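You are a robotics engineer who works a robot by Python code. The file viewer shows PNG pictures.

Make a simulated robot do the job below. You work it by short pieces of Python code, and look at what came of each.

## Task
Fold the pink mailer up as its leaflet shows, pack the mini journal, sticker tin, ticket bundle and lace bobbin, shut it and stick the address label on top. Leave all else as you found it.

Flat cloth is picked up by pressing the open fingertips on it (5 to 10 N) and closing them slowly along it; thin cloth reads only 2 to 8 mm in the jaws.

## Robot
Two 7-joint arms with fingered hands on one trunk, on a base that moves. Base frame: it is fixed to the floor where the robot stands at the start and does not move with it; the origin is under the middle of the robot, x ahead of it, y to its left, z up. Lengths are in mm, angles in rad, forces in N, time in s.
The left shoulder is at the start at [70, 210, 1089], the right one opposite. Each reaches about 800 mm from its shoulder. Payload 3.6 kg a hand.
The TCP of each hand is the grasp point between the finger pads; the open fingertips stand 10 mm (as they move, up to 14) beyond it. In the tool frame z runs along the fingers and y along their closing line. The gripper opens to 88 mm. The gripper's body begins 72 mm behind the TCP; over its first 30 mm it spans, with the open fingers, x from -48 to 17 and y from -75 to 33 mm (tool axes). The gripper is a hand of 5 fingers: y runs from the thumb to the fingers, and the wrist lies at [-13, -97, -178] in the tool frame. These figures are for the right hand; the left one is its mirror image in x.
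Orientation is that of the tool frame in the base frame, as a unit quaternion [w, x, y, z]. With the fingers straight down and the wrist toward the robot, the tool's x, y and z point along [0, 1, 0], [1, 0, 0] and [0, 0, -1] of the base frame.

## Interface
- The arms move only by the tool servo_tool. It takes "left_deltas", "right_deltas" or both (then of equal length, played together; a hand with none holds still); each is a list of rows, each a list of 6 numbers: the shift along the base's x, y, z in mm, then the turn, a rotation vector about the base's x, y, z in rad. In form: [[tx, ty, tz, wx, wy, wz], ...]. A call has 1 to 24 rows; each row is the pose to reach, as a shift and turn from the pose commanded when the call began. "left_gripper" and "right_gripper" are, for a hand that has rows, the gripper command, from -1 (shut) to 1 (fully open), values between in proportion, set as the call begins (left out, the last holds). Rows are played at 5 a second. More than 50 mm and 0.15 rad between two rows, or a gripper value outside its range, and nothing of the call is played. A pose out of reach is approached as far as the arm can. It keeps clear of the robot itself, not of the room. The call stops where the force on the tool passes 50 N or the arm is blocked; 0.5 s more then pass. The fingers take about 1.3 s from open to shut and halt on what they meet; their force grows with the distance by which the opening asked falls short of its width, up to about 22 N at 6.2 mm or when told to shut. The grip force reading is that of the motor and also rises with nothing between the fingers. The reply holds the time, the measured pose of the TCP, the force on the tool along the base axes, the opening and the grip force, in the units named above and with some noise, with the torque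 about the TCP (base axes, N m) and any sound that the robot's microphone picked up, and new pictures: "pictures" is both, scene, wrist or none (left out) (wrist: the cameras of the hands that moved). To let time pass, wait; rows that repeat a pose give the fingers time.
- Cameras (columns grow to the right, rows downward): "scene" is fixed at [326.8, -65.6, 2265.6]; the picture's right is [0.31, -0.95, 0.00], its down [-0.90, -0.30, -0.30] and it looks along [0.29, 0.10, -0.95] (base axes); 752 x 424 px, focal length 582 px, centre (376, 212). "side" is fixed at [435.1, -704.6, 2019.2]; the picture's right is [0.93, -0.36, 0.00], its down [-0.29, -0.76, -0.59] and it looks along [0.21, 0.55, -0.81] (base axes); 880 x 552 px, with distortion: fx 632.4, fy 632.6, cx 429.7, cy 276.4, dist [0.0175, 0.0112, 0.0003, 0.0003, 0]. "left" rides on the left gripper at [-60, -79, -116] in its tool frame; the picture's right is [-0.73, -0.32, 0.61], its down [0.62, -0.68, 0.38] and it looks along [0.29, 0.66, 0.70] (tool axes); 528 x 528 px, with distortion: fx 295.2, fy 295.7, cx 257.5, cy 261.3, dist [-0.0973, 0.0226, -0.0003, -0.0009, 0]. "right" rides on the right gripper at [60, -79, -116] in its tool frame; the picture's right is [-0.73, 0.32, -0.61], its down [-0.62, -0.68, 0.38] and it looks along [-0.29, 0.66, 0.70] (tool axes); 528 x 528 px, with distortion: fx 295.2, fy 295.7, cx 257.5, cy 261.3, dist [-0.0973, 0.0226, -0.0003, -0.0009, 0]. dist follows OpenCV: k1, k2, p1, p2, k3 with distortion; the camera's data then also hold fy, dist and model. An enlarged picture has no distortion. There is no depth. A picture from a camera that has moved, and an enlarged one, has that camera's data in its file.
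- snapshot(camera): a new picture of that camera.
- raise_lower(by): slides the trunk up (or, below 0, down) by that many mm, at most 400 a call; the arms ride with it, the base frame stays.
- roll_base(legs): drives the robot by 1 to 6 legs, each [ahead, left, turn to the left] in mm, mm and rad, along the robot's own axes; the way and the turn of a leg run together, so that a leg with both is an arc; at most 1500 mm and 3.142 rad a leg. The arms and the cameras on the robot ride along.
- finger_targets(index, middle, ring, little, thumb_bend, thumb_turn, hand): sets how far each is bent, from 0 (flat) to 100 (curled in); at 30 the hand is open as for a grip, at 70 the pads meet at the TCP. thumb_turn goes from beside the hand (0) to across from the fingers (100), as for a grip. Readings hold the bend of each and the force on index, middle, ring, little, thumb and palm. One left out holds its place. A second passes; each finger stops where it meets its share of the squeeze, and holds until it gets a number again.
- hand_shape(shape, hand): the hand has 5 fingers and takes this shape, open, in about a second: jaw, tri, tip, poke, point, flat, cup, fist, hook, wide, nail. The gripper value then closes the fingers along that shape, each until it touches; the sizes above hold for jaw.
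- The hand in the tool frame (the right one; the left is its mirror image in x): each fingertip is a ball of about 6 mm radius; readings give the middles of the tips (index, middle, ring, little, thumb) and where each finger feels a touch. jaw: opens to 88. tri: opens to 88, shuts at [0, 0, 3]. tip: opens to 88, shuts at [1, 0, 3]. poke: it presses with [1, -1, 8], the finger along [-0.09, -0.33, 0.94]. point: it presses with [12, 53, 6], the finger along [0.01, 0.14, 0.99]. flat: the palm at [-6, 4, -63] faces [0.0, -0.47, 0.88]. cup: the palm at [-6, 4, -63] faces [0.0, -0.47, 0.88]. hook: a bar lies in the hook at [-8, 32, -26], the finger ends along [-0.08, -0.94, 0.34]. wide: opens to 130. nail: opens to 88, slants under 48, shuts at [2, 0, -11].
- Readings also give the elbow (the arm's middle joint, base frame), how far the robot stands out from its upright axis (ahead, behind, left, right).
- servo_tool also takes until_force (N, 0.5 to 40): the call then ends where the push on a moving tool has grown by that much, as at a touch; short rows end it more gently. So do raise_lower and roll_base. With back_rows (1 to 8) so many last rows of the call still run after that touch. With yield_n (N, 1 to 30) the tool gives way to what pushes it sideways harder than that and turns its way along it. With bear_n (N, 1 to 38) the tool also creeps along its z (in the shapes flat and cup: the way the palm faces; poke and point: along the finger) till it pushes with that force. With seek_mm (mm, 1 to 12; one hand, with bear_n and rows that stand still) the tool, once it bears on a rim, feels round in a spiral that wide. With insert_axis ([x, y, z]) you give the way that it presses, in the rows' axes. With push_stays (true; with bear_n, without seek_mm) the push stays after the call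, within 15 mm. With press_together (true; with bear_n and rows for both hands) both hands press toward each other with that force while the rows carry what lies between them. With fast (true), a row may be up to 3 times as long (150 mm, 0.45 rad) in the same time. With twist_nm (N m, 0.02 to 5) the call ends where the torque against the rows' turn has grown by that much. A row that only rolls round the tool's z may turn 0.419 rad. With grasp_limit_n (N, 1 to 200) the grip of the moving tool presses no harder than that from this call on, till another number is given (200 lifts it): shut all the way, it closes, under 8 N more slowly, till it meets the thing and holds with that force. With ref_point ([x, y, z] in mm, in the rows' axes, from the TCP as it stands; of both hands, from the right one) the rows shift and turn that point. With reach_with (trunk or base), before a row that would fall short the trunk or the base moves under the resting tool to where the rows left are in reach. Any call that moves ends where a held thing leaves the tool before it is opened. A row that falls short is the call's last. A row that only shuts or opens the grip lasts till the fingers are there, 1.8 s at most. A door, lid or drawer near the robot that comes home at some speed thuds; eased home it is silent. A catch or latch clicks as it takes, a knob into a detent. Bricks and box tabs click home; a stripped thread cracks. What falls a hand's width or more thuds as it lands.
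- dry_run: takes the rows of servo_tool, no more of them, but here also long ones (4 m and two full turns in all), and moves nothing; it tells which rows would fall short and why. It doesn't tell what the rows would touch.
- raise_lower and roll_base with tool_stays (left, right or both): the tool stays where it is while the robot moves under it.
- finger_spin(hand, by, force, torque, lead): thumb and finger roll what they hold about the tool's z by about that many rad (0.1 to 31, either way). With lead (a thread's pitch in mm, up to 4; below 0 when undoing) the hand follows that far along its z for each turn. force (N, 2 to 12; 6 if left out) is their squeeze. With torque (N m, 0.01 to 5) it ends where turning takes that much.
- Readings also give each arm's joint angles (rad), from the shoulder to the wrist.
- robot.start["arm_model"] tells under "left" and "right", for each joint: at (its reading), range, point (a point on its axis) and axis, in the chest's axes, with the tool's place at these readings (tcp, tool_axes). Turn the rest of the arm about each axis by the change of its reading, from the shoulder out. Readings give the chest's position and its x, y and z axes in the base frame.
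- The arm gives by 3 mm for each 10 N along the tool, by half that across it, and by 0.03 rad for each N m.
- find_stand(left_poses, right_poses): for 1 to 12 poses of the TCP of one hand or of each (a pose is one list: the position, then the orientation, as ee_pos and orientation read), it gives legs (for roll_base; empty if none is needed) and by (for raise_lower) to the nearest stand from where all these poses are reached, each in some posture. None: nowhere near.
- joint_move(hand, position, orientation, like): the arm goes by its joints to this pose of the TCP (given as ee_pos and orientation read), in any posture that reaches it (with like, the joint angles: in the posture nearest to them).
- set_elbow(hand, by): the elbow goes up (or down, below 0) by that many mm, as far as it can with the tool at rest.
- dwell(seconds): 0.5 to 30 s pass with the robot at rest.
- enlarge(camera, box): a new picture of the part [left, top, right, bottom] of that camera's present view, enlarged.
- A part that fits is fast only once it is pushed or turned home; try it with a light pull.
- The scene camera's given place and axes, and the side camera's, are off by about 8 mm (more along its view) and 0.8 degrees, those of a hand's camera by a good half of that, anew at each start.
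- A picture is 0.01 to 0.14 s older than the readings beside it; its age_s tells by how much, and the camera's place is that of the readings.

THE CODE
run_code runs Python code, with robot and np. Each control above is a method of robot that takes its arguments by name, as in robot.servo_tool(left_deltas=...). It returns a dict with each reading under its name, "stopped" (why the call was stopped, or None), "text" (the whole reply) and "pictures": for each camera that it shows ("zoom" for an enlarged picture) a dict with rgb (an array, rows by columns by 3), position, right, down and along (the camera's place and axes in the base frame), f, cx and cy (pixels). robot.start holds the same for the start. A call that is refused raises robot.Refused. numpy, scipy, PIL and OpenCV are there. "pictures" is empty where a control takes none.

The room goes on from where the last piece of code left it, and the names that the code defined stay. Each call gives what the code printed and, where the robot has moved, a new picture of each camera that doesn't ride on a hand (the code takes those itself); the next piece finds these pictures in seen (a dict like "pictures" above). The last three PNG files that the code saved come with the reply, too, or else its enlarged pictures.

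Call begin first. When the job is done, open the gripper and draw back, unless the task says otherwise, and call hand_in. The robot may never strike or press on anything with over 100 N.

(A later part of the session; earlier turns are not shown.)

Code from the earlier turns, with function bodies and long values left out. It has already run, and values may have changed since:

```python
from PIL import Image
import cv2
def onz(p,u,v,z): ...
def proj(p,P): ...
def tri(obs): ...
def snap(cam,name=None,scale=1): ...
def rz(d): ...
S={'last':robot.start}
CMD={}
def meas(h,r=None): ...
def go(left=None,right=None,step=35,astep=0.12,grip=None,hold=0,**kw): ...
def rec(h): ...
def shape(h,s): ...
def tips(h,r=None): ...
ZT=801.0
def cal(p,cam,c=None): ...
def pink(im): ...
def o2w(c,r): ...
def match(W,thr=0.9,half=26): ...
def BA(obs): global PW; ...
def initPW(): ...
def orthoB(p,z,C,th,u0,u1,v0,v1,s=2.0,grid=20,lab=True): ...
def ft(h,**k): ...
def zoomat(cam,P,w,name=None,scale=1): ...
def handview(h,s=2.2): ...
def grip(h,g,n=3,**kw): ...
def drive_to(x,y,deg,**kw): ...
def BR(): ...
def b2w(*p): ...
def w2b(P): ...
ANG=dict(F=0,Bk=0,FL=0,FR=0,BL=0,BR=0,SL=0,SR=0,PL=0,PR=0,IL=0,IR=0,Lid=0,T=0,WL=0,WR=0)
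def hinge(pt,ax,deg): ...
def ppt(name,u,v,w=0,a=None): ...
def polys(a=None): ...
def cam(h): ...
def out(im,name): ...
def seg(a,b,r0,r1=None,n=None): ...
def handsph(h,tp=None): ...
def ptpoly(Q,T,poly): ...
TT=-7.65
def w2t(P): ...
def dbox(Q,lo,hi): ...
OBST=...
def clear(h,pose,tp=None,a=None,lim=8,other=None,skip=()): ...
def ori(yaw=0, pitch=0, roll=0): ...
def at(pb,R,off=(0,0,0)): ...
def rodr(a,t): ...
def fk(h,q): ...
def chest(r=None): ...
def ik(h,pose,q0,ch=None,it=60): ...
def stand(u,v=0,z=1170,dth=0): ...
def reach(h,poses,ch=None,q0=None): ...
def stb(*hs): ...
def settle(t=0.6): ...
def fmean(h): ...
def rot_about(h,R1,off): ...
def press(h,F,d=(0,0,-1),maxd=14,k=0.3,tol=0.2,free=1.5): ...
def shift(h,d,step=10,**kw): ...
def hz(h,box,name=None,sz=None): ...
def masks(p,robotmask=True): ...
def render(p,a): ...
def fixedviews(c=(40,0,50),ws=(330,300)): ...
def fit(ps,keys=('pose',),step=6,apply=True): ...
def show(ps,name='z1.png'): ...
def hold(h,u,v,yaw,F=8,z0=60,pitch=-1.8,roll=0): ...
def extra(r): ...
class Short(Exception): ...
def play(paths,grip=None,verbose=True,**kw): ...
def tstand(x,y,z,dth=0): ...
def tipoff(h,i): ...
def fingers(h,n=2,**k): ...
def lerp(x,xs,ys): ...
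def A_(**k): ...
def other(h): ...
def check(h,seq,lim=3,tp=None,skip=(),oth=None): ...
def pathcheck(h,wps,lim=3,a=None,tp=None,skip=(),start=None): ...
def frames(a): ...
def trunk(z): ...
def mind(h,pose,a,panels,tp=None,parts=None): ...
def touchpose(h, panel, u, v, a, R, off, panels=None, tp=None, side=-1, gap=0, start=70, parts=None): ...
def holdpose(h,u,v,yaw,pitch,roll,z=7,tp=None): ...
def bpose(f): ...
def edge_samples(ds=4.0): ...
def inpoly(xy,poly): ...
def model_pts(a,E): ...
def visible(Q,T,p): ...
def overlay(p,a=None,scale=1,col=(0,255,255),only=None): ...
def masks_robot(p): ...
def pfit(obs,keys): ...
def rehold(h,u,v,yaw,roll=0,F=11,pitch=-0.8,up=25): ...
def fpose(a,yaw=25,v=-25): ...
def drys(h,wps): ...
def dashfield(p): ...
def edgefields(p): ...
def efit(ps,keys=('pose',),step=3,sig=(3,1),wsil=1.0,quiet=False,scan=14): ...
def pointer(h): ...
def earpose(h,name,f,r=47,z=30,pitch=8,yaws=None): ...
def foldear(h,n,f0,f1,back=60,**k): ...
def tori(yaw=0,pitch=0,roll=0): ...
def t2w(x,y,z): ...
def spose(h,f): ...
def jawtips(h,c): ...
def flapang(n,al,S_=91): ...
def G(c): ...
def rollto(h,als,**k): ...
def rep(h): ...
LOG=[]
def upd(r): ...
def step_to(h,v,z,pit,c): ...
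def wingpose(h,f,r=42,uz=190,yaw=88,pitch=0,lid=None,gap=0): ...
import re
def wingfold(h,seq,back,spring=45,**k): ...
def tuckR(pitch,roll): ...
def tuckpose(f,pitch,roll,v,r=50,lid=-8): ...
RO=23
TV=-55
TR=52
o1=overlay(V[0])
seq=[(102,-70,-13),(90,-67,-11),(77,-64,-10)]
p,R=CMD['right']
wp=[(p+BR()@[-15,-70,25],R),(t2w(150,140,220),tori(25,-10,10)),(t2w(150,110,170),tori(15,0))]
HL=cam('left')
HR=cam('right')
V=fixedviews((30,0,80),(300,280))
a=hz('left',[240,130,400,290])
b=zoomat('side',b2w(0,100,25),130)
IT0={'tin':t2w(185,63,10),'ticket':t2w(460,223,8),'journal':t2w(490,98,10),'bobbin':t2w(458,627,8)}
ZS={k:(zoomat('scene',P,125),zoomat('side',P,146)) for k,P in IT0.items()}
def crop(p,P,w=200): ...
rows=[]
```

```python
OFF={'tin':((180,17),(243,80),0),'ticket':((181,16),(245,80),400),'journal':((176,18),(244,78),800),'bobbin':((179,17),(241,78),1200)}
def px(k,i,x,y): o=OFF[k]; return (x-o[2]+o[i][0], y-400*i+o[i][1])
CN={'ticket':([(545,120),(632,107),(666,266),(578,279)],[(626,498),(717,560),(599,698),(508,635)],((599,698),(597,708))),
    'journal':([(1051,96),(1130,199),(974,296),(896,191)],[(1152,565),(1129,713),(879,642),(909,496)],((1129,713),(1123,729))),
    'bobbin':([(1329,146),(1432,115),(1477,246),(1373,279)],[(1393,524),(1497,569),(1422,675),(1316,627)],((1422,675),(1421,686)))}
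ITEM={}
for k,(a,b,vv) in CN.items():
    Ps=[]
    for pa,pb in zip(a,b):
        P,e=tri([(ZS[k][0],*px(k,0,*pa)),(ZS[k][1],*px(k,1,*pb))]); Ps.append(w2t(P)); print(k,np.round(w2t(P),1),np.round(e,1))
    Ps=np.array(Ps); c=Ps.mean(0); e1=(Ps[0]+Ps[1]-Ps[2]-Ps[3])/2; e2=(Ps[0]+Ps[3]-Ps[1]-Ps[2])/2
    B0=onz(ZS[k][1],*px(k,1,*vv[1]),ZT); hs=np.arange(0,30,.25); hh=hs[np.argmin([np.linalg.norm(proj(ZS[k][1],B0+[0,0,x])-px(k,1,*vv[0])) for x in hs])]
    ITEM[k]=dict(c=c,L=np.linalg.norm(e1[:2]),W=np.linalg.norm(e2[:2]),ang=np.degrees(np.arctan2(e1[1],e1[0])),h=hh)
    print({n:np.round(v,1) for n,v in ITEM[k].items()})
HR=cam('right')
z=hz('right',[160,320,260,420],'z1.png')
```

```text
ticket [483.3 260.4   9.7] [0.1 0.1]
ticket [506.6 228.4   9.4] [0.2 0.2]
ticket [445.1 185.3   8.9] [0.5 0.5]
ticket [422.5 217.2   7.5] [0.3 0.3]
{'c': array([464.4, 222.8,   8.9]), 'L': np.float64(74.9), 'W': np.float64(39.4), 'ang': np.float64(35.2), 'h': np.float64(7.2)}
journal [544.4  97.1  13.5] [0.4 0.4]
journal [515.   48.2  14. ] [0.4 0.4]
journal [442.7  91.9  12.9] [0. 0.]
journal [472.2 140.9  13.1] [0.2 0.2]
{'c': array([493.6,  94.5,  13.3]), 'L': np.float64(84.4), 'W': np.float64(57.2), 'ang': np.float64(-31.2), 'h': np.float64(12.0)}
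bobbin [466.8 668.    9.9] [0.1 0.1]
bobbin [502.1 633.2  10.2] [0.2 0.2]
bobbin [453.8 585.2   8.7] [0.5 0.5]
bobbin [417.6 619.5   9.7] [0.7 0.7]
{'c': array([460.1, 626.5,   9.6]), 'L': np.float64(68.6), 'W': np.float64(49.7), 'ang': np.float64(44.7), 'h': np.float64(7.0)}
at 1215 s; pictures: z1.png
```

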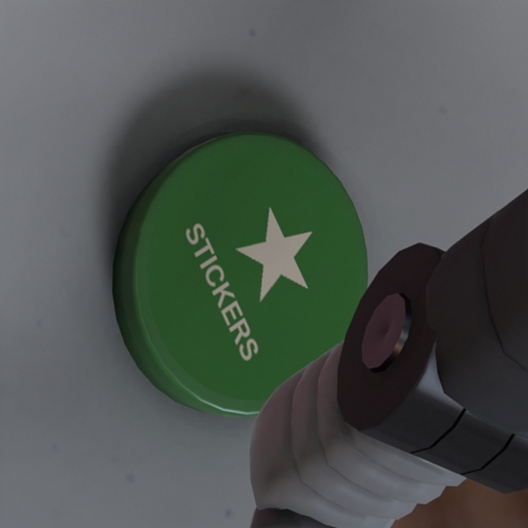

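```python
# tin: fit a cylinder outline to the green masks in side zoom, start scene and right hand zoom
def gmask(p):
    a=np.asarray(p['rgb']).astype(int); m=((a[...,1]-a[...,0]>14)&(a[...,1]-a[...,2]>10)).astype('uint8')
    n,l,st,_=cv2.connectedComponentsWithStats(m); i=1+np.argmax(st[1:,4]); return cv2.convexHull(np.argwhere(l==i)[:,::-1].astype('float32'))[:,0]
from scipy.optimize import least_squares
views=[ZS['tin'][1],cam('left')]
Ps,e=tri([(ZS['tin'][1],*px('tin',1,216,607)),(z,273*z['rgb'].shape[1]/528,255*z['rgb'].shape[0]/528)]); print('star',w2t(Ps),e)
hull=gmask(ZS['tin'][1]); dirs=np.array([[np.cos(t),np.sin(t)] for t in np.linspace(0,2*np.pi,36,endpoint=False)])
def res(x):
    t=np.linspace(0,2*np.pi,90); C=[t2w(x[0]+x[2]*np.cos(a),x[1]+x[2]*np.sin(a),zz) for a in t for zz in (1.5,x[3]-1.5)]
    return (proj(ZS['tin'][1],np.array(C))@dirs.T).max(0)-(hull@dirs.T).max(0)
f=least_squares(res,[185,63,26,16]); print(f.x,np.abs(f.fun).max())
ITEM['tin']=dict(c=np.array([f.x[0],f.x[1],f.x[3]]),L=2*f.x[2],W=2*f.x[2],ang=0,h=f.x[3])
def pick(k,yaw,z=9,pitch=0): c=ITEM[k]['c']; return (t2w(c[0],c[1],z),tori(yaw,pitch))
for sx in (-270,-230,-190):
  for sz in (1089,1170,1250):
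    ch=tstand(sx,378,sz); o=[]
    for h,ps in (('right',pick('journal',58.8)),('right',pick('ticket',125.2)),('right',pick('ticket',-54.8)),('right',pick('ticket',35.2)),('left',pick('bobbin',-45.3)),('right',pick('tin',20)),('right',at((0,40,10),ori(0))),('right',at((-110,40,100),ori(0))),('left',at((0,-42,10),ori(0))),('left',at((-110,-42,100),ori(0)))):
        q0=[1.0,0.7,-1.3,1.6,1.2,-0.9,0] 
        q,e,m,_=ik(h,ps,q0,ch,it=120); o.append((int(e),round(m,2)))
    print(sx,sz,[(a,float(b)) for a,b in o])
```

```text
star [189.605  60.012   8.84 ] [0.07474797166339456, 0.0747479716633348]
[184.775  61.415  26.5    11.471] 1.5465352874292648
-270 1089 [(108, 0.16), (187, 0.0), (31, 0.0), (5, 0.17), (33, 0.1), (0, 0.43), (0, 0.2), (0, 0.11), (0, 0.17), (0, 0.22)]
-270 1170 [(138, 0.24), (186, 0.0), (54, 0.15), (46, 0.07), (68, 0.08), (0, 0.56), (0, 0.14), (0, 0.12), (0, 0.11), (0, 0.12)]
-270 1250 [(183, 0.25), (201, 0.0), (87, 0.25), (116, 0.07), (124, 0.07), (0, 0.76), (0, 0.04), (0, 0.02), (0, 0.12), (0, 0.02)]
-230 1089 [(59, 0.16), (122, 0.0), (0, 0.11), (0, 0.52), (0, 0.4), (0, 0.29), (0, 0.17), (0, 0.04), (0, 0.15), (0, 0.15)]
-230 1170 [(88, 0.25), (145, 0.0), (7, 0.14), (0, 0.62), (4, 0.17), (0, 0.43), (0, 0.09), (0, 0.08), (0, 0.07), (0, 0.08)]
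-230 1250 [(133, 0.25), (160, 0.0), (42, 0.0), (34, 0.07), (60, 0.07), (0, 0.63), (0, 0.17), (0, 0.0), (0, 0.13), (0, 0.0)]
-190 1089 [(11, 0.19), (81, 0.0), (0, 0.1), (0, 0.53), (0, 0.46), (0, 0.17), (0, 0.14), (6, 0.0), (0, 0.13), (0, 0.1)]
-190 1170 [(39, 0.28), (115, 0.08), (0, 0.14), (0, 0.63), (0, 0.53), (0, 0.32), (0, 0.05), (0, 0.03), (0, 0.03), (0, 0.0)]
-190 1250 [(84, 0.29), (121, 0.0), (0, 0.22), (0, 0.71), (0, 0.39), (0, 0.52), (0, 0.19), (12, 0.0), (0, 0.15), (19, 0.0)]
at 1215 s; pictures: none, as the robot has not moved
```

```python
sc=cal(snap('scene'),'scene'); sd=cal(snap('side'),'side')
LF=[]
for a,b in (((321,118),(472,205)),((320,13),(530,103)),((168,103),(388,119)),((329,59),(528,181))):
    P,e=tri([(sc,*a),(sd,*b)]); LF.append(w2t(P)); print(np.round(w2t(P)),np.round(e,1))
def armpts(h,ps,ch,q0=None):
    q,e,m,P=ik(h,ps,q0 if q0 is not None else [1.0,0.7,-1.3,1.6,1.2,-0.9,0],ch,it=120)
    return int(e),round(float(m),2),np.round(w2t(P[3])),np.round(w2t(P[5])),np.round(q,1)
for st in ((-185,335,1089),(-200,335,1060),(-170,335,1120)):
    ch=tstand(*st); print(st)
    for h,ps in (('right',pick('journal',58.8)),('right',pick('journal',58.8,120)),('right',pick('ticket',35.2)),('left',pick('bobbin',44.7)),('left',pick('bobbin',44.7,110)),('left',pick('bobbin',-45.3))):
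        print('  ',h,armpts(h,ps,ch))
```

```text
[389. 695.  14.] [0.5 0.5]
[527. 746. 275.] [0.1 0.1]
[ 245. 1103.  -10.] [1.2 1.2]
[571. 770. -13.] [1.8 1.8]
(-185, 335, 1089)
   right (0, 0.27, array([164.,  18., 224.]), array([454.,   5., 187.]), array([ 1.3,  0.4, -1.2,  0.5,  1.8, -1.1, -1.1]))
   right (0, 0.19, array([162.,  -5., 287.]), array([454.,   5., 298.]), array([ 1.6,  0.5, -1.5,  0.7,  2. , -1.2, -1. ]))
   right (0, 0.52, array([149.,  -5., 205.]), array([392., 157., 187.]), array([ 1.2,  0.5, -1.3,  1.2,  1.2, -0.9,  0.1]))
   left (0, 0.2, array([144., 709., 281.]), array([382., 567., 187.]), array([ 1.6,  0.6, -1.9,  1.3,  1. , -1.2,  1.7]))
   left (0, 0.15, array([135., 710., 353.]), array([382., 567., 288.]), array([ 1.9,  0.6, -2.1,  1.4,  1.2, -1.3,  1.6]))
   left (0, 0.43, array([111., 738., 213.]), array([401., 704., 187.]), array([ 1.2,  0.8, -1.2,  1. ,  1.7, -1. , -0.7]))
(-200, 335, 1060)
   right (5, 0.0, array([172.,  85., 232.]), array([450.,   7., 187.]), array([ 1.4,  0.2, -1.1,  0. ,  1.8, -1.3, -1.3]))
   right (0, 0.06, array([166.,  49., 277.]), array([454.,   5., 298.]), array([ 1.6,  0.3, -1.4,  0.3,  2. , -1.4, -1.1]))
   right (0, 0.5, array([143.,   3., 196.]), array([392., 157., 187.]), array([ 1.3,  0.5, -1.4,  1.2,  1.3, -0.9,  0. ]))
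   left (0, 0.2, array([134., 700., 268.]), array([382., 567., 187.]), array([ 1.6,  0.6, -1.9,  1.2,  1.1, -1.2,  1.6]))
   left (0, 0.14, array([125., 697., 336.]), array([382., 567., 288.]), array([ 1.9,  0.6, -2.1,  1.3,  1.3, -1.3,  1.5]))
   left (0, 0.38, array([110., 727., 202.]), array([401., 704., 187.]), array([ 1.3,  0.7, -1.3,  0.9,  1.8, -1. , -0.7]))
(-170, 335, 1120)
   right (0, 0.33, array([165.,  -1., 234.]), array([454.,   5., 187.]), array([ 1.2,  0.5, -1.2,  0.7,  1.8, -1.1, -1.1]))
   right (0, 0.26, array([164., -29., 298.]), array([454.,   5., 298.]), array([ 1.5,  0.6, -1.4,  0.8,  2. , -1.2, -0.9]))
   right (0, 0.55, array([154., -11., 216.]), array([392., 157., 187.]), array([ 1.2,  0.5, -1.3,  1.3,  1.2, -0.9,  0.1]))
   left (0, 0.21, array([153., 715., 293.]), array([382., 567., 187.]), array([ 1.5,  0.7, -1.9,  1.4,  0.9, -1.2,  1.7]))
   left (0, 0.15, array([146., 721., 368.]), array([382., 567., 288.]), array([ 1.8,  0.7, -2.1,  1.4,  1.1, -1.3,  1.7]))
   left (0, 0.48, array([114., 744., 226.]), array([401., 704., 187.]), array([ 1.1,  0.8, -1.2,  1.1,  1.7, -0.9, -0.7]))
at 1215 s; pictures: none, as the robot has not moved
```

```python
OBST['leaflet']=([385,695,0],[600,1100,280])
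wl=[(t2w(100,640,170),tori(-30,0)),(t2w(180,670,170),tori(0,0))]
print(pathcheck('left',wl,lim=15),drys('left',wl))
go(left=wl,right=(t2w(180,120,170),tori(30,0)))
p=t2w(-178,335,0); drive_to(p[0],p[1],TT); print(w2t(chest()[0]),[np.round(w2t(CMD[h][0])) for h in CMD])
trunk(1105)
print([np.round(w2t(CMD[h][0])) for h in CMD],S['last']['left_joint angles'],S['last']['right_joint angles'],w2t(S['last']['left_elbow']),w2t(S['last']['right_elbow']))
for h,ps in (('right',pick('journal',58.8,90,-1)),('left',pick('bobbin',44.7,90,-1))): print(h,pathcheck(h,[ps],lim=15),drys(h,[ps,(ps[0]-[0,0,82],ps[1])]))
```

```text
{} every row is in reach
None [328.0, 14.6, -0.136] [569.0, 267.0, 561.0, 557.0]
[-176.981  335.829  454.5  ] [array([320., 626., 172.]), array([321.,  79., 170.])]
chest [-176.  337.  306.] 1106.9
[array([321., 624., 172.]), array([322.,  78., 170.])] [1.644, 1.295, -1.506, 2.114, 1.171, -1.244, 0.888] [2.054, 1.234, -1.997, 2.018, 1.552, -0.906, 0.283] [  3.915 831.724 316.7  ] [   5.676 -156.437  354.9  ]
right {} every row is in reach
left {'little-leaflet': 3.3, 'ring-leaflet': 10.4} every row is in reach
at 1223 s; pictures: scene, side
```

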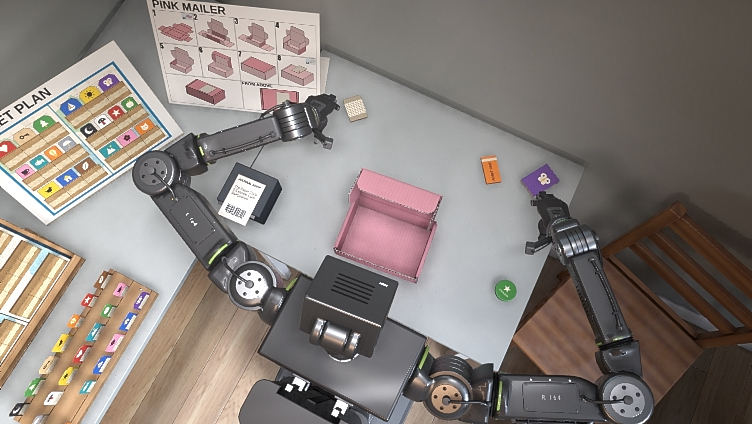

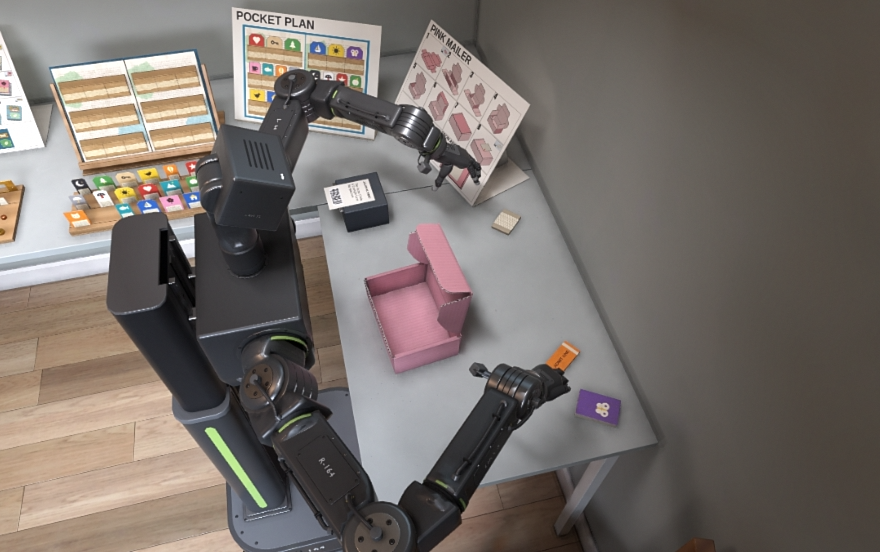

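```python
def itemcorn(k):
    it=ITEM[k]; c=it['c']; Rz=rz(it['ang'])
    if k=='tin': return np.array([t2w(c[0]+it['L']/2*np.cos(a),c[1]+it['L']/2*np.sin(a),it['h']) for a in np.linspace(0,2*np.pi,16,endpoint=False)])
    return np.array([t2w(*(np.array([c[0],c[1],it['h']])+Rz@[a*it['L']/2,b*it['W']/2,0])) for a,b in ((1,1),(1,-1),(-1,-1),(-1,1))])
def drawitem(p,k,sc=1):
    im=np.ascontiguousarray(np.asarray(p['rgb']).astype('uint8')).copy()
    if sc!=1: im=cv2.resize(im,None,fx=sc,fy=sc,interpolation=cv2.INTER_CUBIC)
    cv2.polylines(im,[np.round((proj(p,itemcorn(k))+.5)*sc-.5).astype('int32')],True,(0,255,255),1); return im
def lookitem(h,k,w=200):
    p=cam(h); u,v=proj(p,itemcorn(k).mean(0)); l=int(np.clip(u-w/2,0,528-w)); t=int(np.clip(v-w/2,0,528-w))
    return hz(h,[l,t,l+w,t+w])
ITEM['journal']['h']=13; ITEM['ticket']['h']=8; ITEM['bobbin']['h']=8.5
def hov(k,yaw,z,back=25,side=0):
    p,R=pick(k,yaw,z,-1); return (p+R[:,1]*back+R[:,0]*side,R)
go(left=hov('bobbin',44.7,100,0,25),right=hov('journal',58.8,100,0,-25)); settle()
zl=lookitem('left','bobbin'); zr=lookitem('right','journal')
out(np.hstack([drawitem(zl,'bobbin'),drawitem(zr,'journal')]),'z1.png'); print(zl['rgb'].shape)
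```

```text
(528, 528, 3)
at 1226 s; pictures: scene, side, z1.png
```

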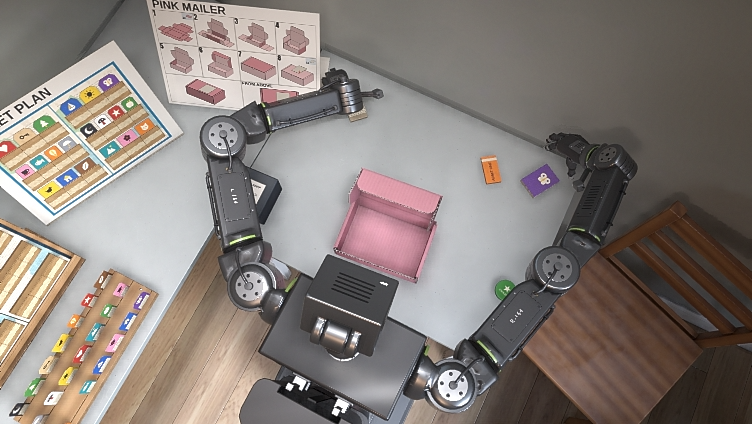

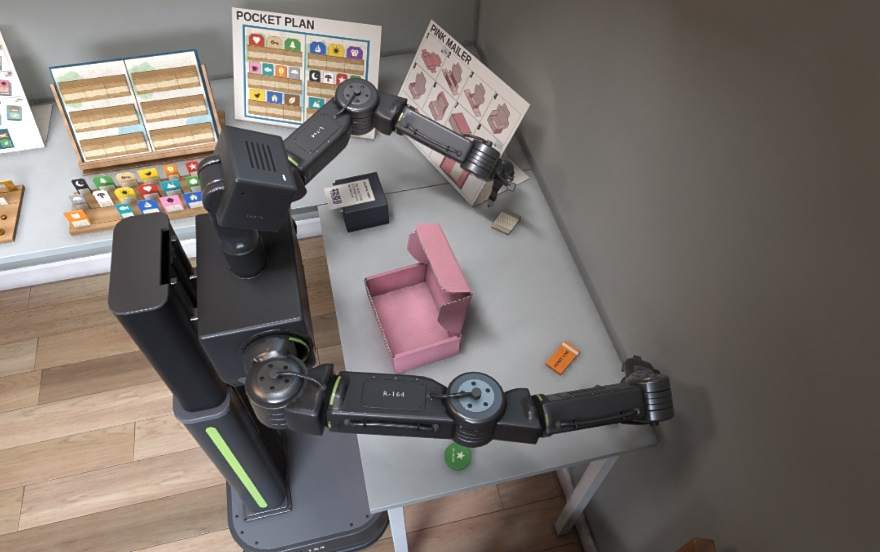

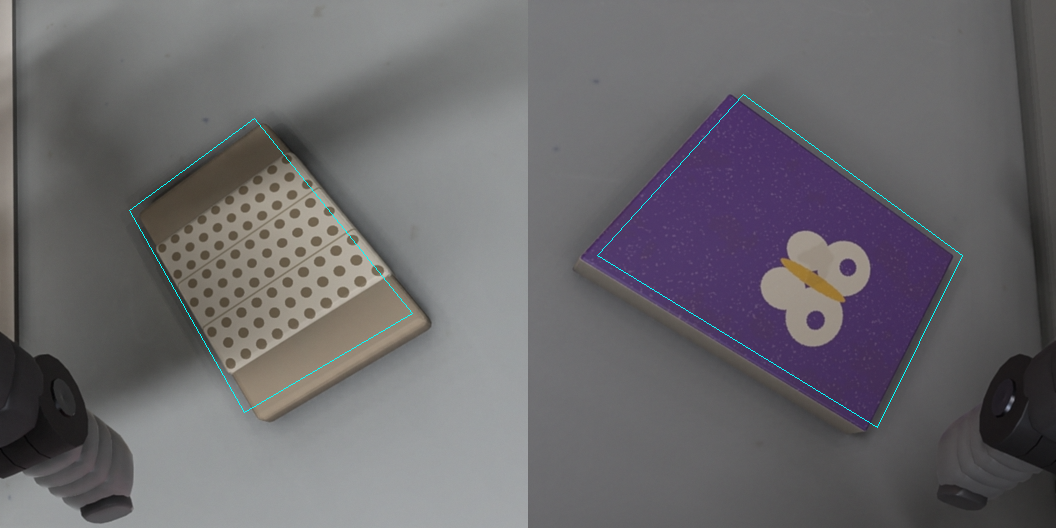

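```python
def refine(k,p,pts,w=0.7):
    it=ITEM[k]; Q=np.array([w2t(onz(p,u,v,ZT+it['h'])) for u,v in pts]); c=Q.mean(0)
    print(k,np.round(c,1),'was',np.round(it['c'],1),'sides',np.round(np.linalg.norm(Q-np.roll(Q,1,0),axis=1),1),np.round([np.degrees(np.arctan2(*(Q[i]-Q[i-1])[1::-1])) for i in range(4)],1))
    it['c']=it['c']*(1-w)+c*w
refine('bobbin',zl,[(264,120),(430,317),(262,417),(138,211)]); refine('journal',zr,[(203,95),(426,256),(338,428),(53,255)])
def grasp(h,k,yaw,width,lim=10,xoff=5,touch=True,zc=None):
    s=1 if h=='right' else -1
    grip(h,G(min(width/2+6+8,50.1)),n=4); tp=np.array(S['last'][h+'_fingertips']); print('tips',tp.tolist())
    R=tori(yaw,-1); c=ITEM[k]['c']; low=(tp@R.T)[:,2].min(); mid=(tp[4,1]+tp[:2,1].mean())/2
    P=lambda z:(t2w(c[0],c[1],z-low)+R@[s*xoff,-mid,0],R)
    go(**{h:P(40)}); go(**{h:P(12)},step=9); stb(h); print('   tips(table)',np.round(w2t(tips(h)),1).tolist())
    f=press(h,2.0,maxd=9,tol=0.3,free=1.2); print('touch',f,S['last'][h+'_finger forces'],np.round(w2t(tips(h))[:,2],1))
    p,R=CMD[h]; go(**{h:(p+[0,0,0.8],R)})
    grip(h,-1,n=6,grasp_limit_n=lim); rep(h); print('   tips(table)',np.round(w2t(tips(h)),1).tolist())
grasp('right','journal',58.8,57.2,lim=12)
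out(cam('right')['rgb'],'z1.png')
```

```text
bobbin [460.  622.7   8.5] was [460.1 626.5   9.6] sides [48.9 68.7 48.8 69.3] [ -45.7 -134.6  135.    45.5]
journal [490.4  94.1  13. ] was [493.6  94.5  13.3] sides [56.6 84.1 56.8 84.4] [  58.2  -30.9 -121.5  148.9]
tips [[4.9, 36.8, 5.6], [-8.7, 38.1, 4.1], [-23.2, 43.4, 0.5], [-35.7, 43.3, -12.8], [1.4, -28.0, 4.6]]
r t1231 tcp [ 291.7 -323.8   15.8] err [-0.2  0.9 -1.2] 0.2° F [-0.2 -1.   0.5] ff [0.0, 0.0, 0.1, 0.0, 0.1, 0.1] idx [ 311.4 -289.5   12. ] mid [ 324.6 -295.5   13.4] thb [ 266.  -357.    11.9]
   tips(table) [[500.3, 129.8, 12.0], [514.1, 125.1, 13.4], [526.7, 118.6, 16.0], [537.3, 111.8, 29.3], [462.2, 57.9, 11.9]]
  >> stopped in row 1 (right hand): the held thing left the tool; the commanded pose is now the measured one
Traceback (most recent call last):
  File "code123", line 13, in grasp
    f=press(h,2.0,maxd=9,tol=0.3,free=1.2); print('touch',f,S['last'][h+'_finger forces'],np.round(w2t(tips(h))[:,2],1))
  File "code22", line 9, in press
    tot+=s; p,R=CMD[h]; go(**{h:(p+d*s,R)})
                        ~~^^^^^^^^^^^^^^^^^
  File "code6", line 57, in go
    return play(paths,grip,**kw)
  File "code27", line 26, in play
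    raise Short(r['stopped'])
Short: stopped in row 1 (right hand): the held thing left the tool; the commanded pose is now the measured one
at 1242 s; pictures: scene, side
```

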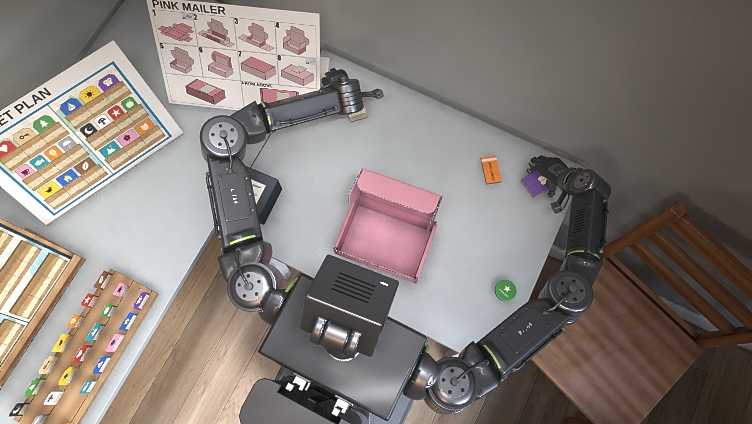

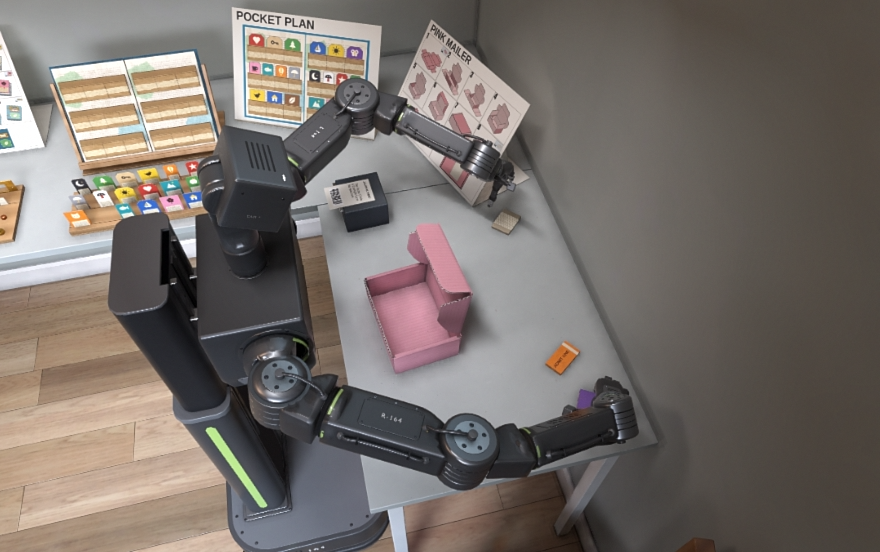

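```python
settle(); rep('right'); print(S['last']['right_fingertips']); print(np.round(w2t(tips('right')),1).tolist())
print([ (re.search(r'right_force[^\n]*',t) or re.search('.',t)).group(0)[:80] for t in LOG[-8:]])
hz('right',[130,130,400,400],'z1.png')
```

```text
r t1243 tcp [ 291.7 -324.3    9.7] err [-0.3 -0.1  1.5] 0.2° F [0.2 0.1 0. ] ff [0.0, 0.0, 0.1, 0.0, 0.1, 0.0] idx [ 313.  -288.2    5.8] mid [ 324.5 -296.1    7.3] thb [ 265.6 -358.7    6.3]
    gap 76.5 grip 0.0
[[4.9, 41.5, 4.7], [-9.0, 42.3, 3.2], [-23.2, 43.4, 0.5], [-35.7, 43.3, -12.8], [-0.2, -43.2, 2.6]]
[[501.8, 131.2, 5.8], [514.0, 124.6, 7.3], [526.7, 118.1, 9.9], [537.2, 111.3, 23.2], [462.0, 56.2, 6.3]]
['right_force: [0.2, 0.6, -0.4]', 'right_force: [-0.3, 0.0, 0.1]', 'right_force: [0.5, 0.2, 0.3]', 'right_force: [0.8, 0.0, -0.1]', 'right_force: [0.6, -1.0, 0.5]', 'right_force: [-0.4, -0.4, 2.2]', 'right_force: [0.6, 0.6, -0.5]', 'right_force: [0.4, 0.2, 0.5]']
at 1243 s; pictures: scene, side, z1.png
```

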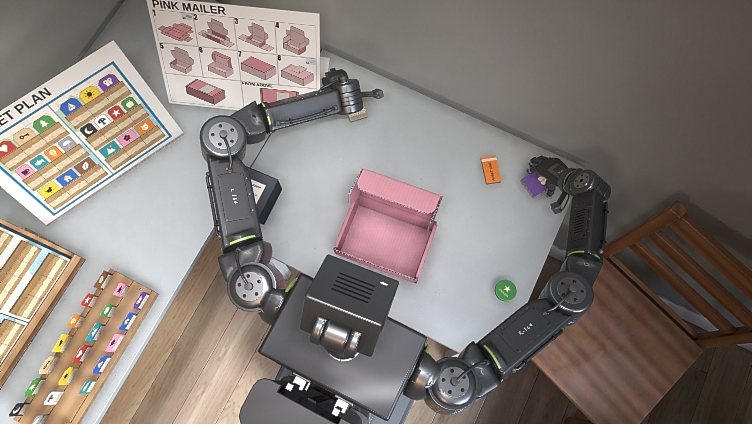

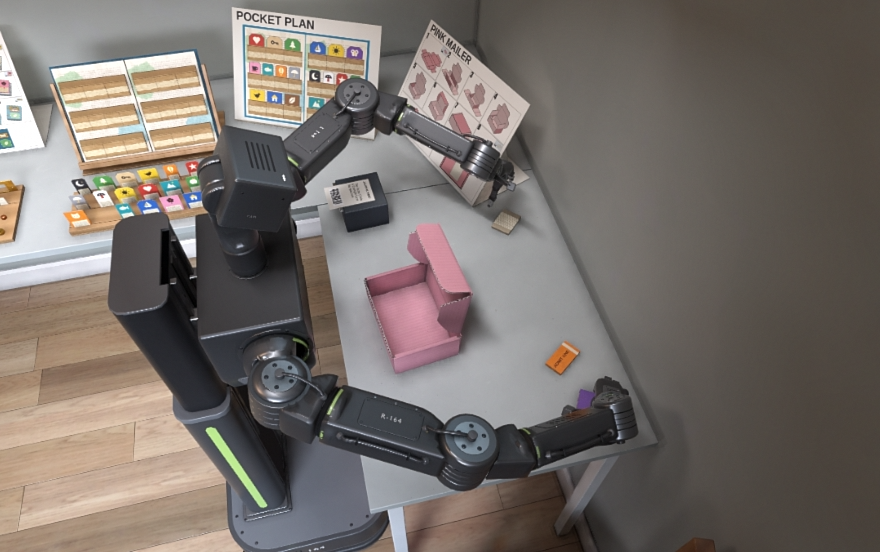

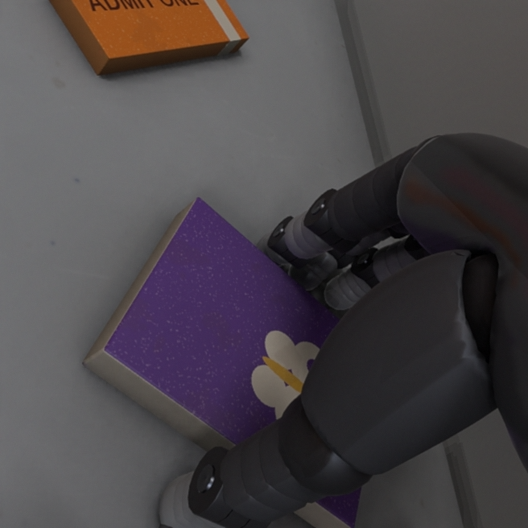

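```python
p,R=CMD['right']; d=R[:,1].copy(); d[2]=0
go(right=(p+d*3.5+[0,0,0.8],R)); settle()
grip('right',-1,n=6,grasp_limit_n=12); settle(); rep('right'); print(np.round(w2t(tips('right')),1).tolist())
p,R=CMD['right']; go(right=(p+[0,0,30],R),step=7); settle(); rep('right')
hz('right',[130,130,400,400],'z1.png'); zoomat('scene',t2w(490,94,40),125,'z2.png')
```

```text
r t1247 tcp [ 294.1 -322.4   10.1] err [ 0.  -1.   1.1] 0.0° F [ 0.3 -0.   0.2] ff [0.8, 7.2, 1.4, 0.0, 9.3, 0.0] idx [ 311.9 -289.9    6. ] mid [ 322.3 -301.7    8.2] thb [ 274.8 -346.2    6.7]
    gap 58.0 grip 11.9
[[500.8, 129.3, 6.0], [512.4, 118.8, 8.2], [523.9, 111.7, 10.7], [534.6, 104.1, 21.3], [469.8, 69.5, 6.7]]
r t1249 tcp [ 294.3 -323.5   39.5] err [ 0.3 -2.1  0.5] 0.2° F [ 0.   0.1 -0.6] ff [0.6, 7.5, 2.0, 0.0, 10.1, 0.0] idx [ 312.2 -291.1   35.5] mid [ 321.7 -301.8   37.2] thb [ 275.5 -348.1   35.8]
    gap 58.0 grip 11.7
at 1249 s; pictures: scene, side, z1.png, z2.png
```

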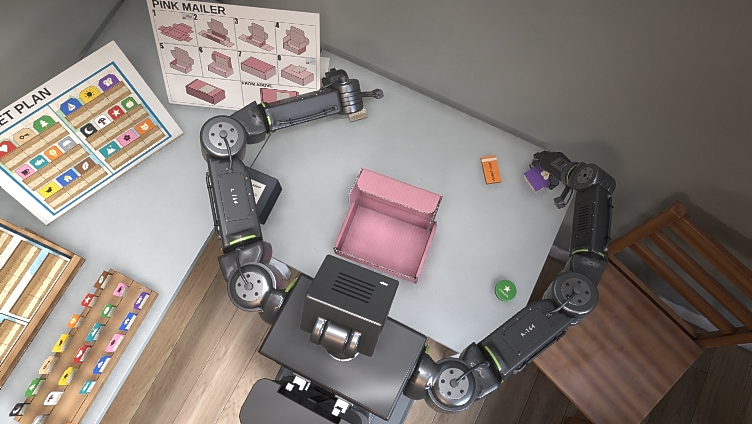

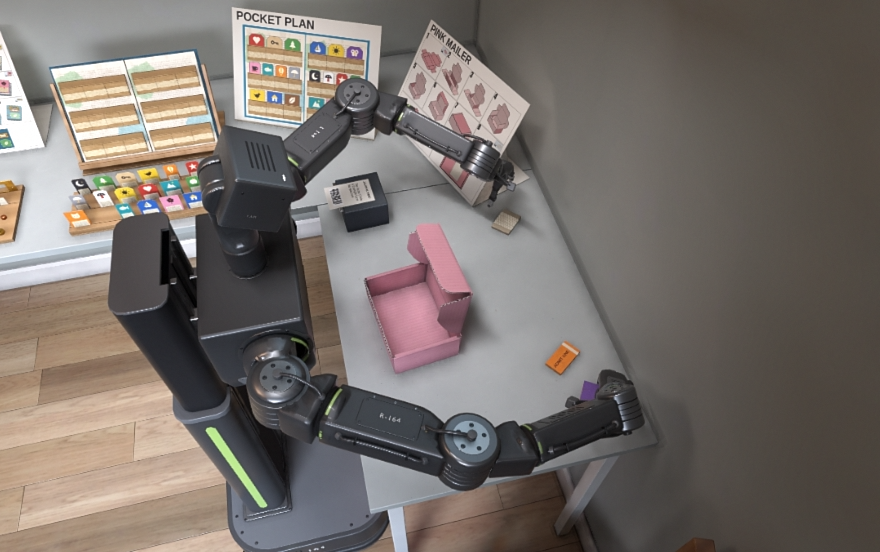

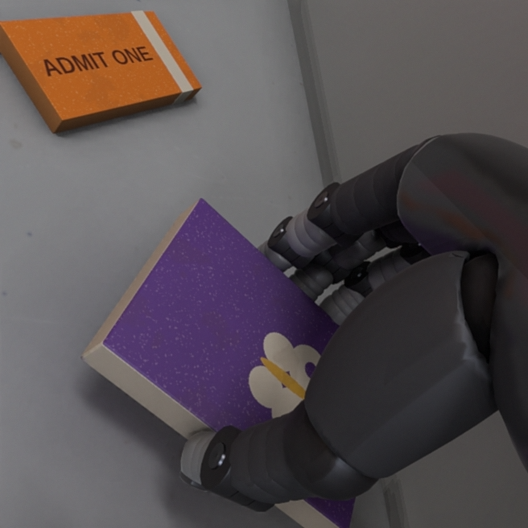

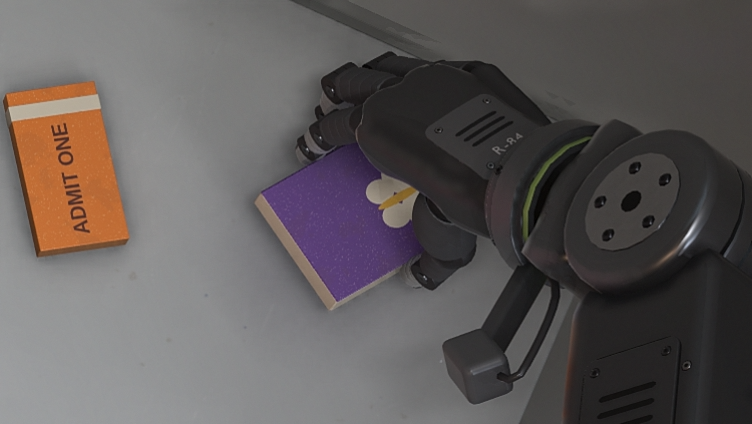

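```python
HELD={}
def markheld(h,k,p,R): 
    it=ITEM[k]; HELD[k]=(R.T@(t2w(it['c'][0],it['c'][1],0)-p), R.T@rz(TT+it['ang']))
go(right=[(CMD['right'][0]+[0,0,60],CMD['right'][1]),(t2w(380,90,130),tori(45,-1))],step=20)
def grasp(h,k,yaw,width,lim=10,xoff=5,zt=6.6,pitch=-1,z0=0,margin=7):
    s=1 if h=='right' else -1
    grip(h,G(min(width/2+6+margin,50.1)),n=4); settle(1.0); tp=np.array(S['last'][h+'_fingertips']); print('tips',tp.tolist())
    R=tori(yaw,pitch); c=ITEM[k]['c']; low=(tp@R.T)[:,2].min(); mid=(tp[4,1]+tp[:2,1].mean())/2
    P=lambda z:(t2w(c[0],c[1],z0+z-low)+R@[s*xoff,-mid,0],R)
    go(**{h:P(45)}); go(**{h:P(max(14,zt+5))},step=9); settle(); print(np.round(S['last'][h+'_force'],1))
    e=np.mean([meas(h,settle(0.5))[0]-CMD[h][0] for _ in range(2)],0); print('err',np.round(e,1))
    p=P(zt); go(**{h:(p[0]-e,R)},step=3); settle(); stb(h); print('   tips(table)',np.round(w2t(tips(h)),1).tolist())
    grip(h,-1,n=6,grasp_limit_n=lim); settle(); rep(h); print('   tips(table)',np.round(w2t(tips(h)),1).tolist())
    markheld(h,k,*meas(h))
grasp('left','bobbin',45.2,69,lim=10)
a=hz('left',[130,130,400,400])
p,R=CMD['left']; go(left=(p+[0,0,30],R),step=7); settle(); rep('left')
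b=hz('left',[130,130,400,400]); out(np.hstack([a['rgb'],b['rgb']]),'z1.png')
```

```text
tips [[-4.3, 47.2, 2.6], [8.5, 46.8, 3.1], [23.1, 47.4, 0.4], [34.8, 44.4, -14.0], [-0.1, -47.8, 2.4]]
[ 0.5 -0.3 -0.4]
err [-1.7  2.1  0.4]
l t1259 tcp [325.9 203.1   9.2] err [-2.3  2.7 -0.3] 0.2° F [ 0.1  0.2 -0. ] ff [0.0, 0.2, 0.1, 0.1, 0.0, 0.0] idx [365.3 229.6   7.4] mid [356.9 239.3   6.8] thb [288.9 173.    6. ]
   tips(table) [[499.6, 651.6, 7.4], [490.3, 660.4, 6.8], [480.3, 671.1, 9.5], [469.8, 677.1, 23.9], [429.6, 587.3, 6.0]]
l t1262 tcp [325.7 203.1   9.7] err [-2.5  2.7  0.2] 0.2° F [-0.6  0.3  1.6] ff [3.9, 2.5, 2.0, 0.0, 10.1, 0.1] idx [358.6 223.7   5.7] mid [350.5 234.4   7.5] thb [295.6 177.3   5.7]
    gap 68.5 grip 9.9
   tips(table) [[493.6, 645.0, 5.7], [484.4, 654.8, 7.5], [472.9, 664.1, 10.6], [462.3, 670.5, 20.5], [435.8, 592.3, 5.7]]
l t1264 tcp [325.3 202.   38.2] err [-2.9  1.6 -1.3] 0.2° F [-0.  -0.1 -0.1] ff [3.8, 2.5, 2.3, 0.1, 8.7, 0.1] idx [358.2 222.5  34.3] mid [350.2 233.2  36.1] thb [293.3 176.7  35.1]
    gap 67.2 grip 9.9
at 1264 s; pictures: scene, side, z1.png
```

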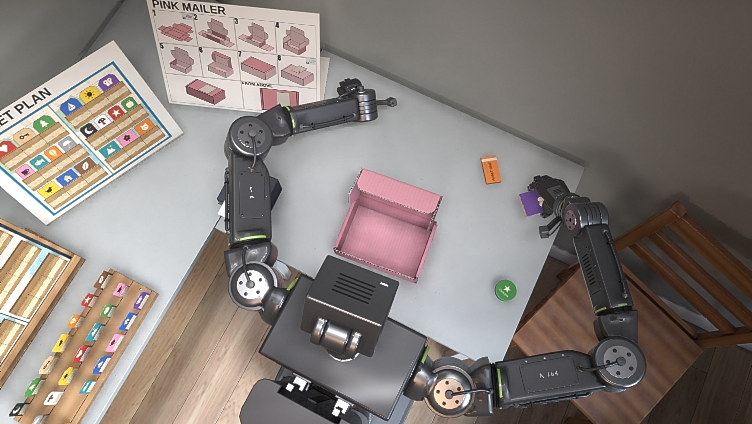

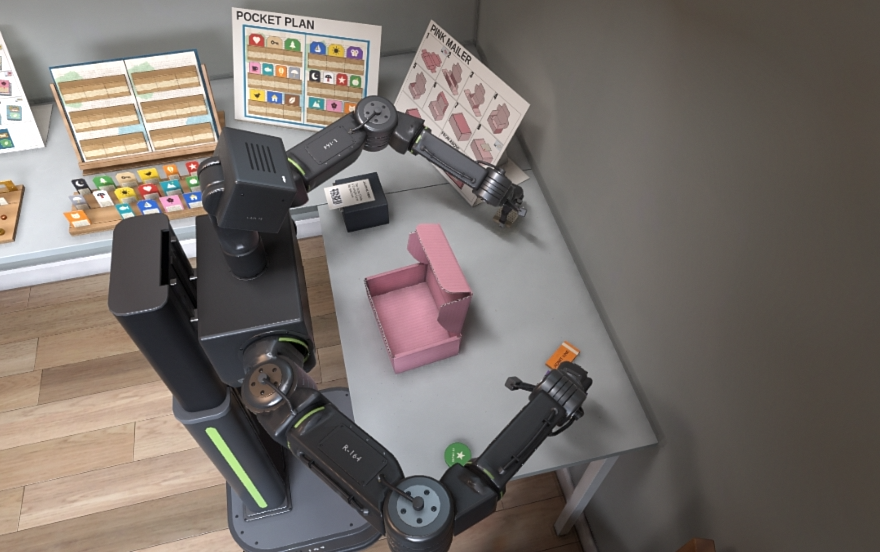

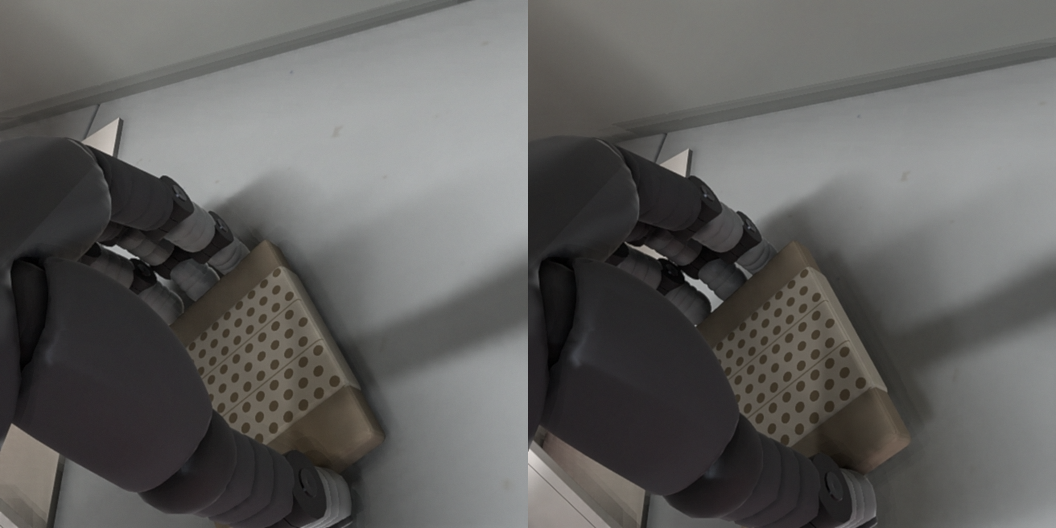

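```python
p,R=CMD['left']; wl=[(p+[0,0,70],R),(t2w(380,620,140),tori(0,-1))]
print(pathcheck('left',wl,lim=15),drys('left',wl))
go(left=wl,step=20); rep('left'); rep('right')
for sx in (-330,-380,-420):
  for sz in (1105,1180,1250):
    ch=tstand(sx,385,sz); o=[]
    for h,ps in (('right',at((-120,40,100),ori(0))),('right',at((0,40,100),ori(0))),('right',at((0,40,10),ori(0))),('right',at((-120,-42,100),ori(0))),('right',at((0,-42,18),ori(0))),('left',at((-120,-42,100),ori(0))),('left',at((0,-42,10),ori(0))),('right',pick('tin',20))):
        q,e,m,_=ik(h,ps,S['last'][h+'_joint angles'],ch,it=120); o.append((int(e),round(float(m),2)))
    print(sx,sz,o)
```

```text
{} every row is in reach
l t1266 tcp [243.1 211.8 138.3] err [ 0.1  1.1 -1.7] 0.4° F [-0.1 -0.  -0.9] ff [4.3, 2.7, 1.7, 0.1, 8.8, 0.0] idx [280.9 202.8 134.6] mid [282.8 216.1 136.4] thb [202.6 216.7 135.1]
    gap 65.6 grip 10.2
r t1266 tcp [ 187.6 -315.6  130.9] err [-0.   0.9  0.9] 0.2° F [-0.3 -0.4 -0.1] ff [0.4, 7.7, 2.1, 0.0, 10.5, 0.1] idx [ 212.9 -288.9  127.1] mid [ 219.3 -301.   128.5] thb [ 164.4 -336.3  127.3]
    gap 56.9 grip 12.2
-330 1105 [(0, 0.21), (0, 0.27), (0, 0.23), (0, 0.04), (0, 0.23), (0, 0.22), (0, 0.19), (0, 0.68)]
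-330 1180 [(0, 0.15), (0, 0.23), (0, 0.21), (0, 0.1), (0, 0.23), (0, 0.14), (0, 0.16), (0, 0.81)]
-330 1250 [(0, 0.07), (0, 0.21), (0, 0.23), (0, 0.03), (0, 0.29), (0, 0.07), (0, 0.16), (0, 0.99)]
-380 1105 [(0, 0.25), (0, 0.29), (0, 0.27), (0, 0.21), (0, 0.29), (0, 0.23), (0, 0.22), (0, 0.7)]
-380 1180 [(0, 0.18), (0, 0.27), (0, 0.28), (0, 0.16), (0, 0.31), (0, 0.17), (0, 0.21), (0, 0.85)]
-380 1250 [(0, 0.13), (0, 0.27), (0, 0.34), (0, 0.12), (0, 0.39), (0, 0.11), (0, 0.25), (0, 0.99)]
-420 1105 [(0, 0.26), (0, 0.31), (0, 0.31), (0, 0.24), (0, 0.34), (0, 0.23), (0, 0.25), (0, 0.69)]
-420 1180 [(0, 0.21), (0, 0.31), (0, 0.34), (0, 0.2), (0, 0.38), (0, 0.18), (0, 0.26), (0, 0.83)]
-420 1250 [(0, 0.17), (0, 0.33), (0, 0.43), (0, 0.19), (0, 0.47), (0, 0.14), (0, 0.34), (0, 0.95)]
at 1266 s; pictures: scene, side
```

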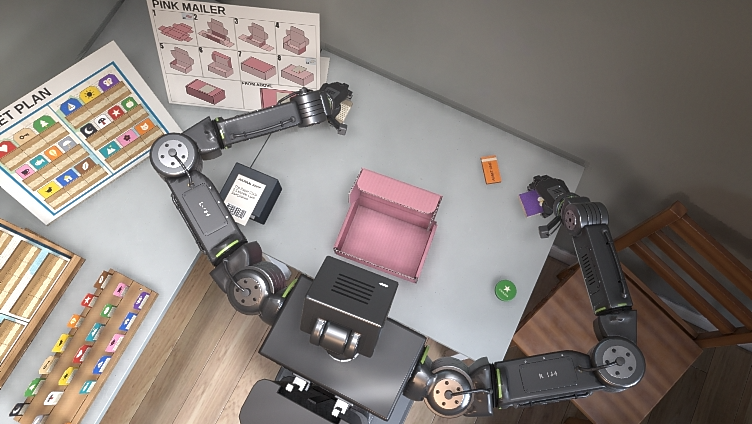

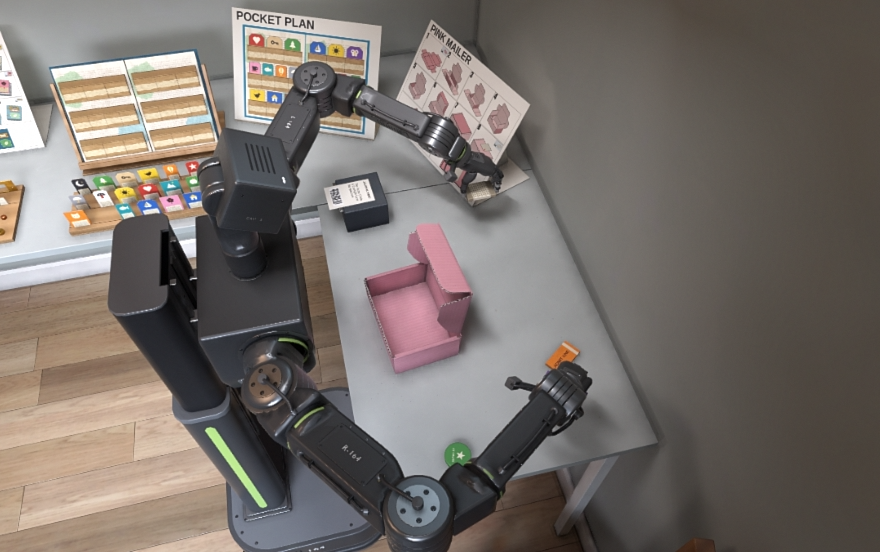

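```python
a=hz('left',[130,180,430,480]); b=hz('right',[130,130,430,430]); out(np.hstack([a['rgb'],b['rgb']]),'z1.png')
zoomat('side',CMD['left'][0],110,'z2.png')
print([re.search(r'left_finger_gap[^\n]*',t).group(0) for t in LOG[-5:]],S['last']['left_fingertips'])
```

```text
['left_finger_gap: 68.5', 'left_finger_gap: 68.5', 'left_finger_gap: 67.4', 'left_finger_gap: 67.2', 'left_finger_gap: 65.6'] [[-4.8, 38.4, 4.6], [8.6, 38.9, 2.8], [23.9, 38.0, 0.4], [35.3, 34.6, -10.3], [0.5, -40.9, 2.3]]
at 1266 s; pictures: z1.png, z2.png
```

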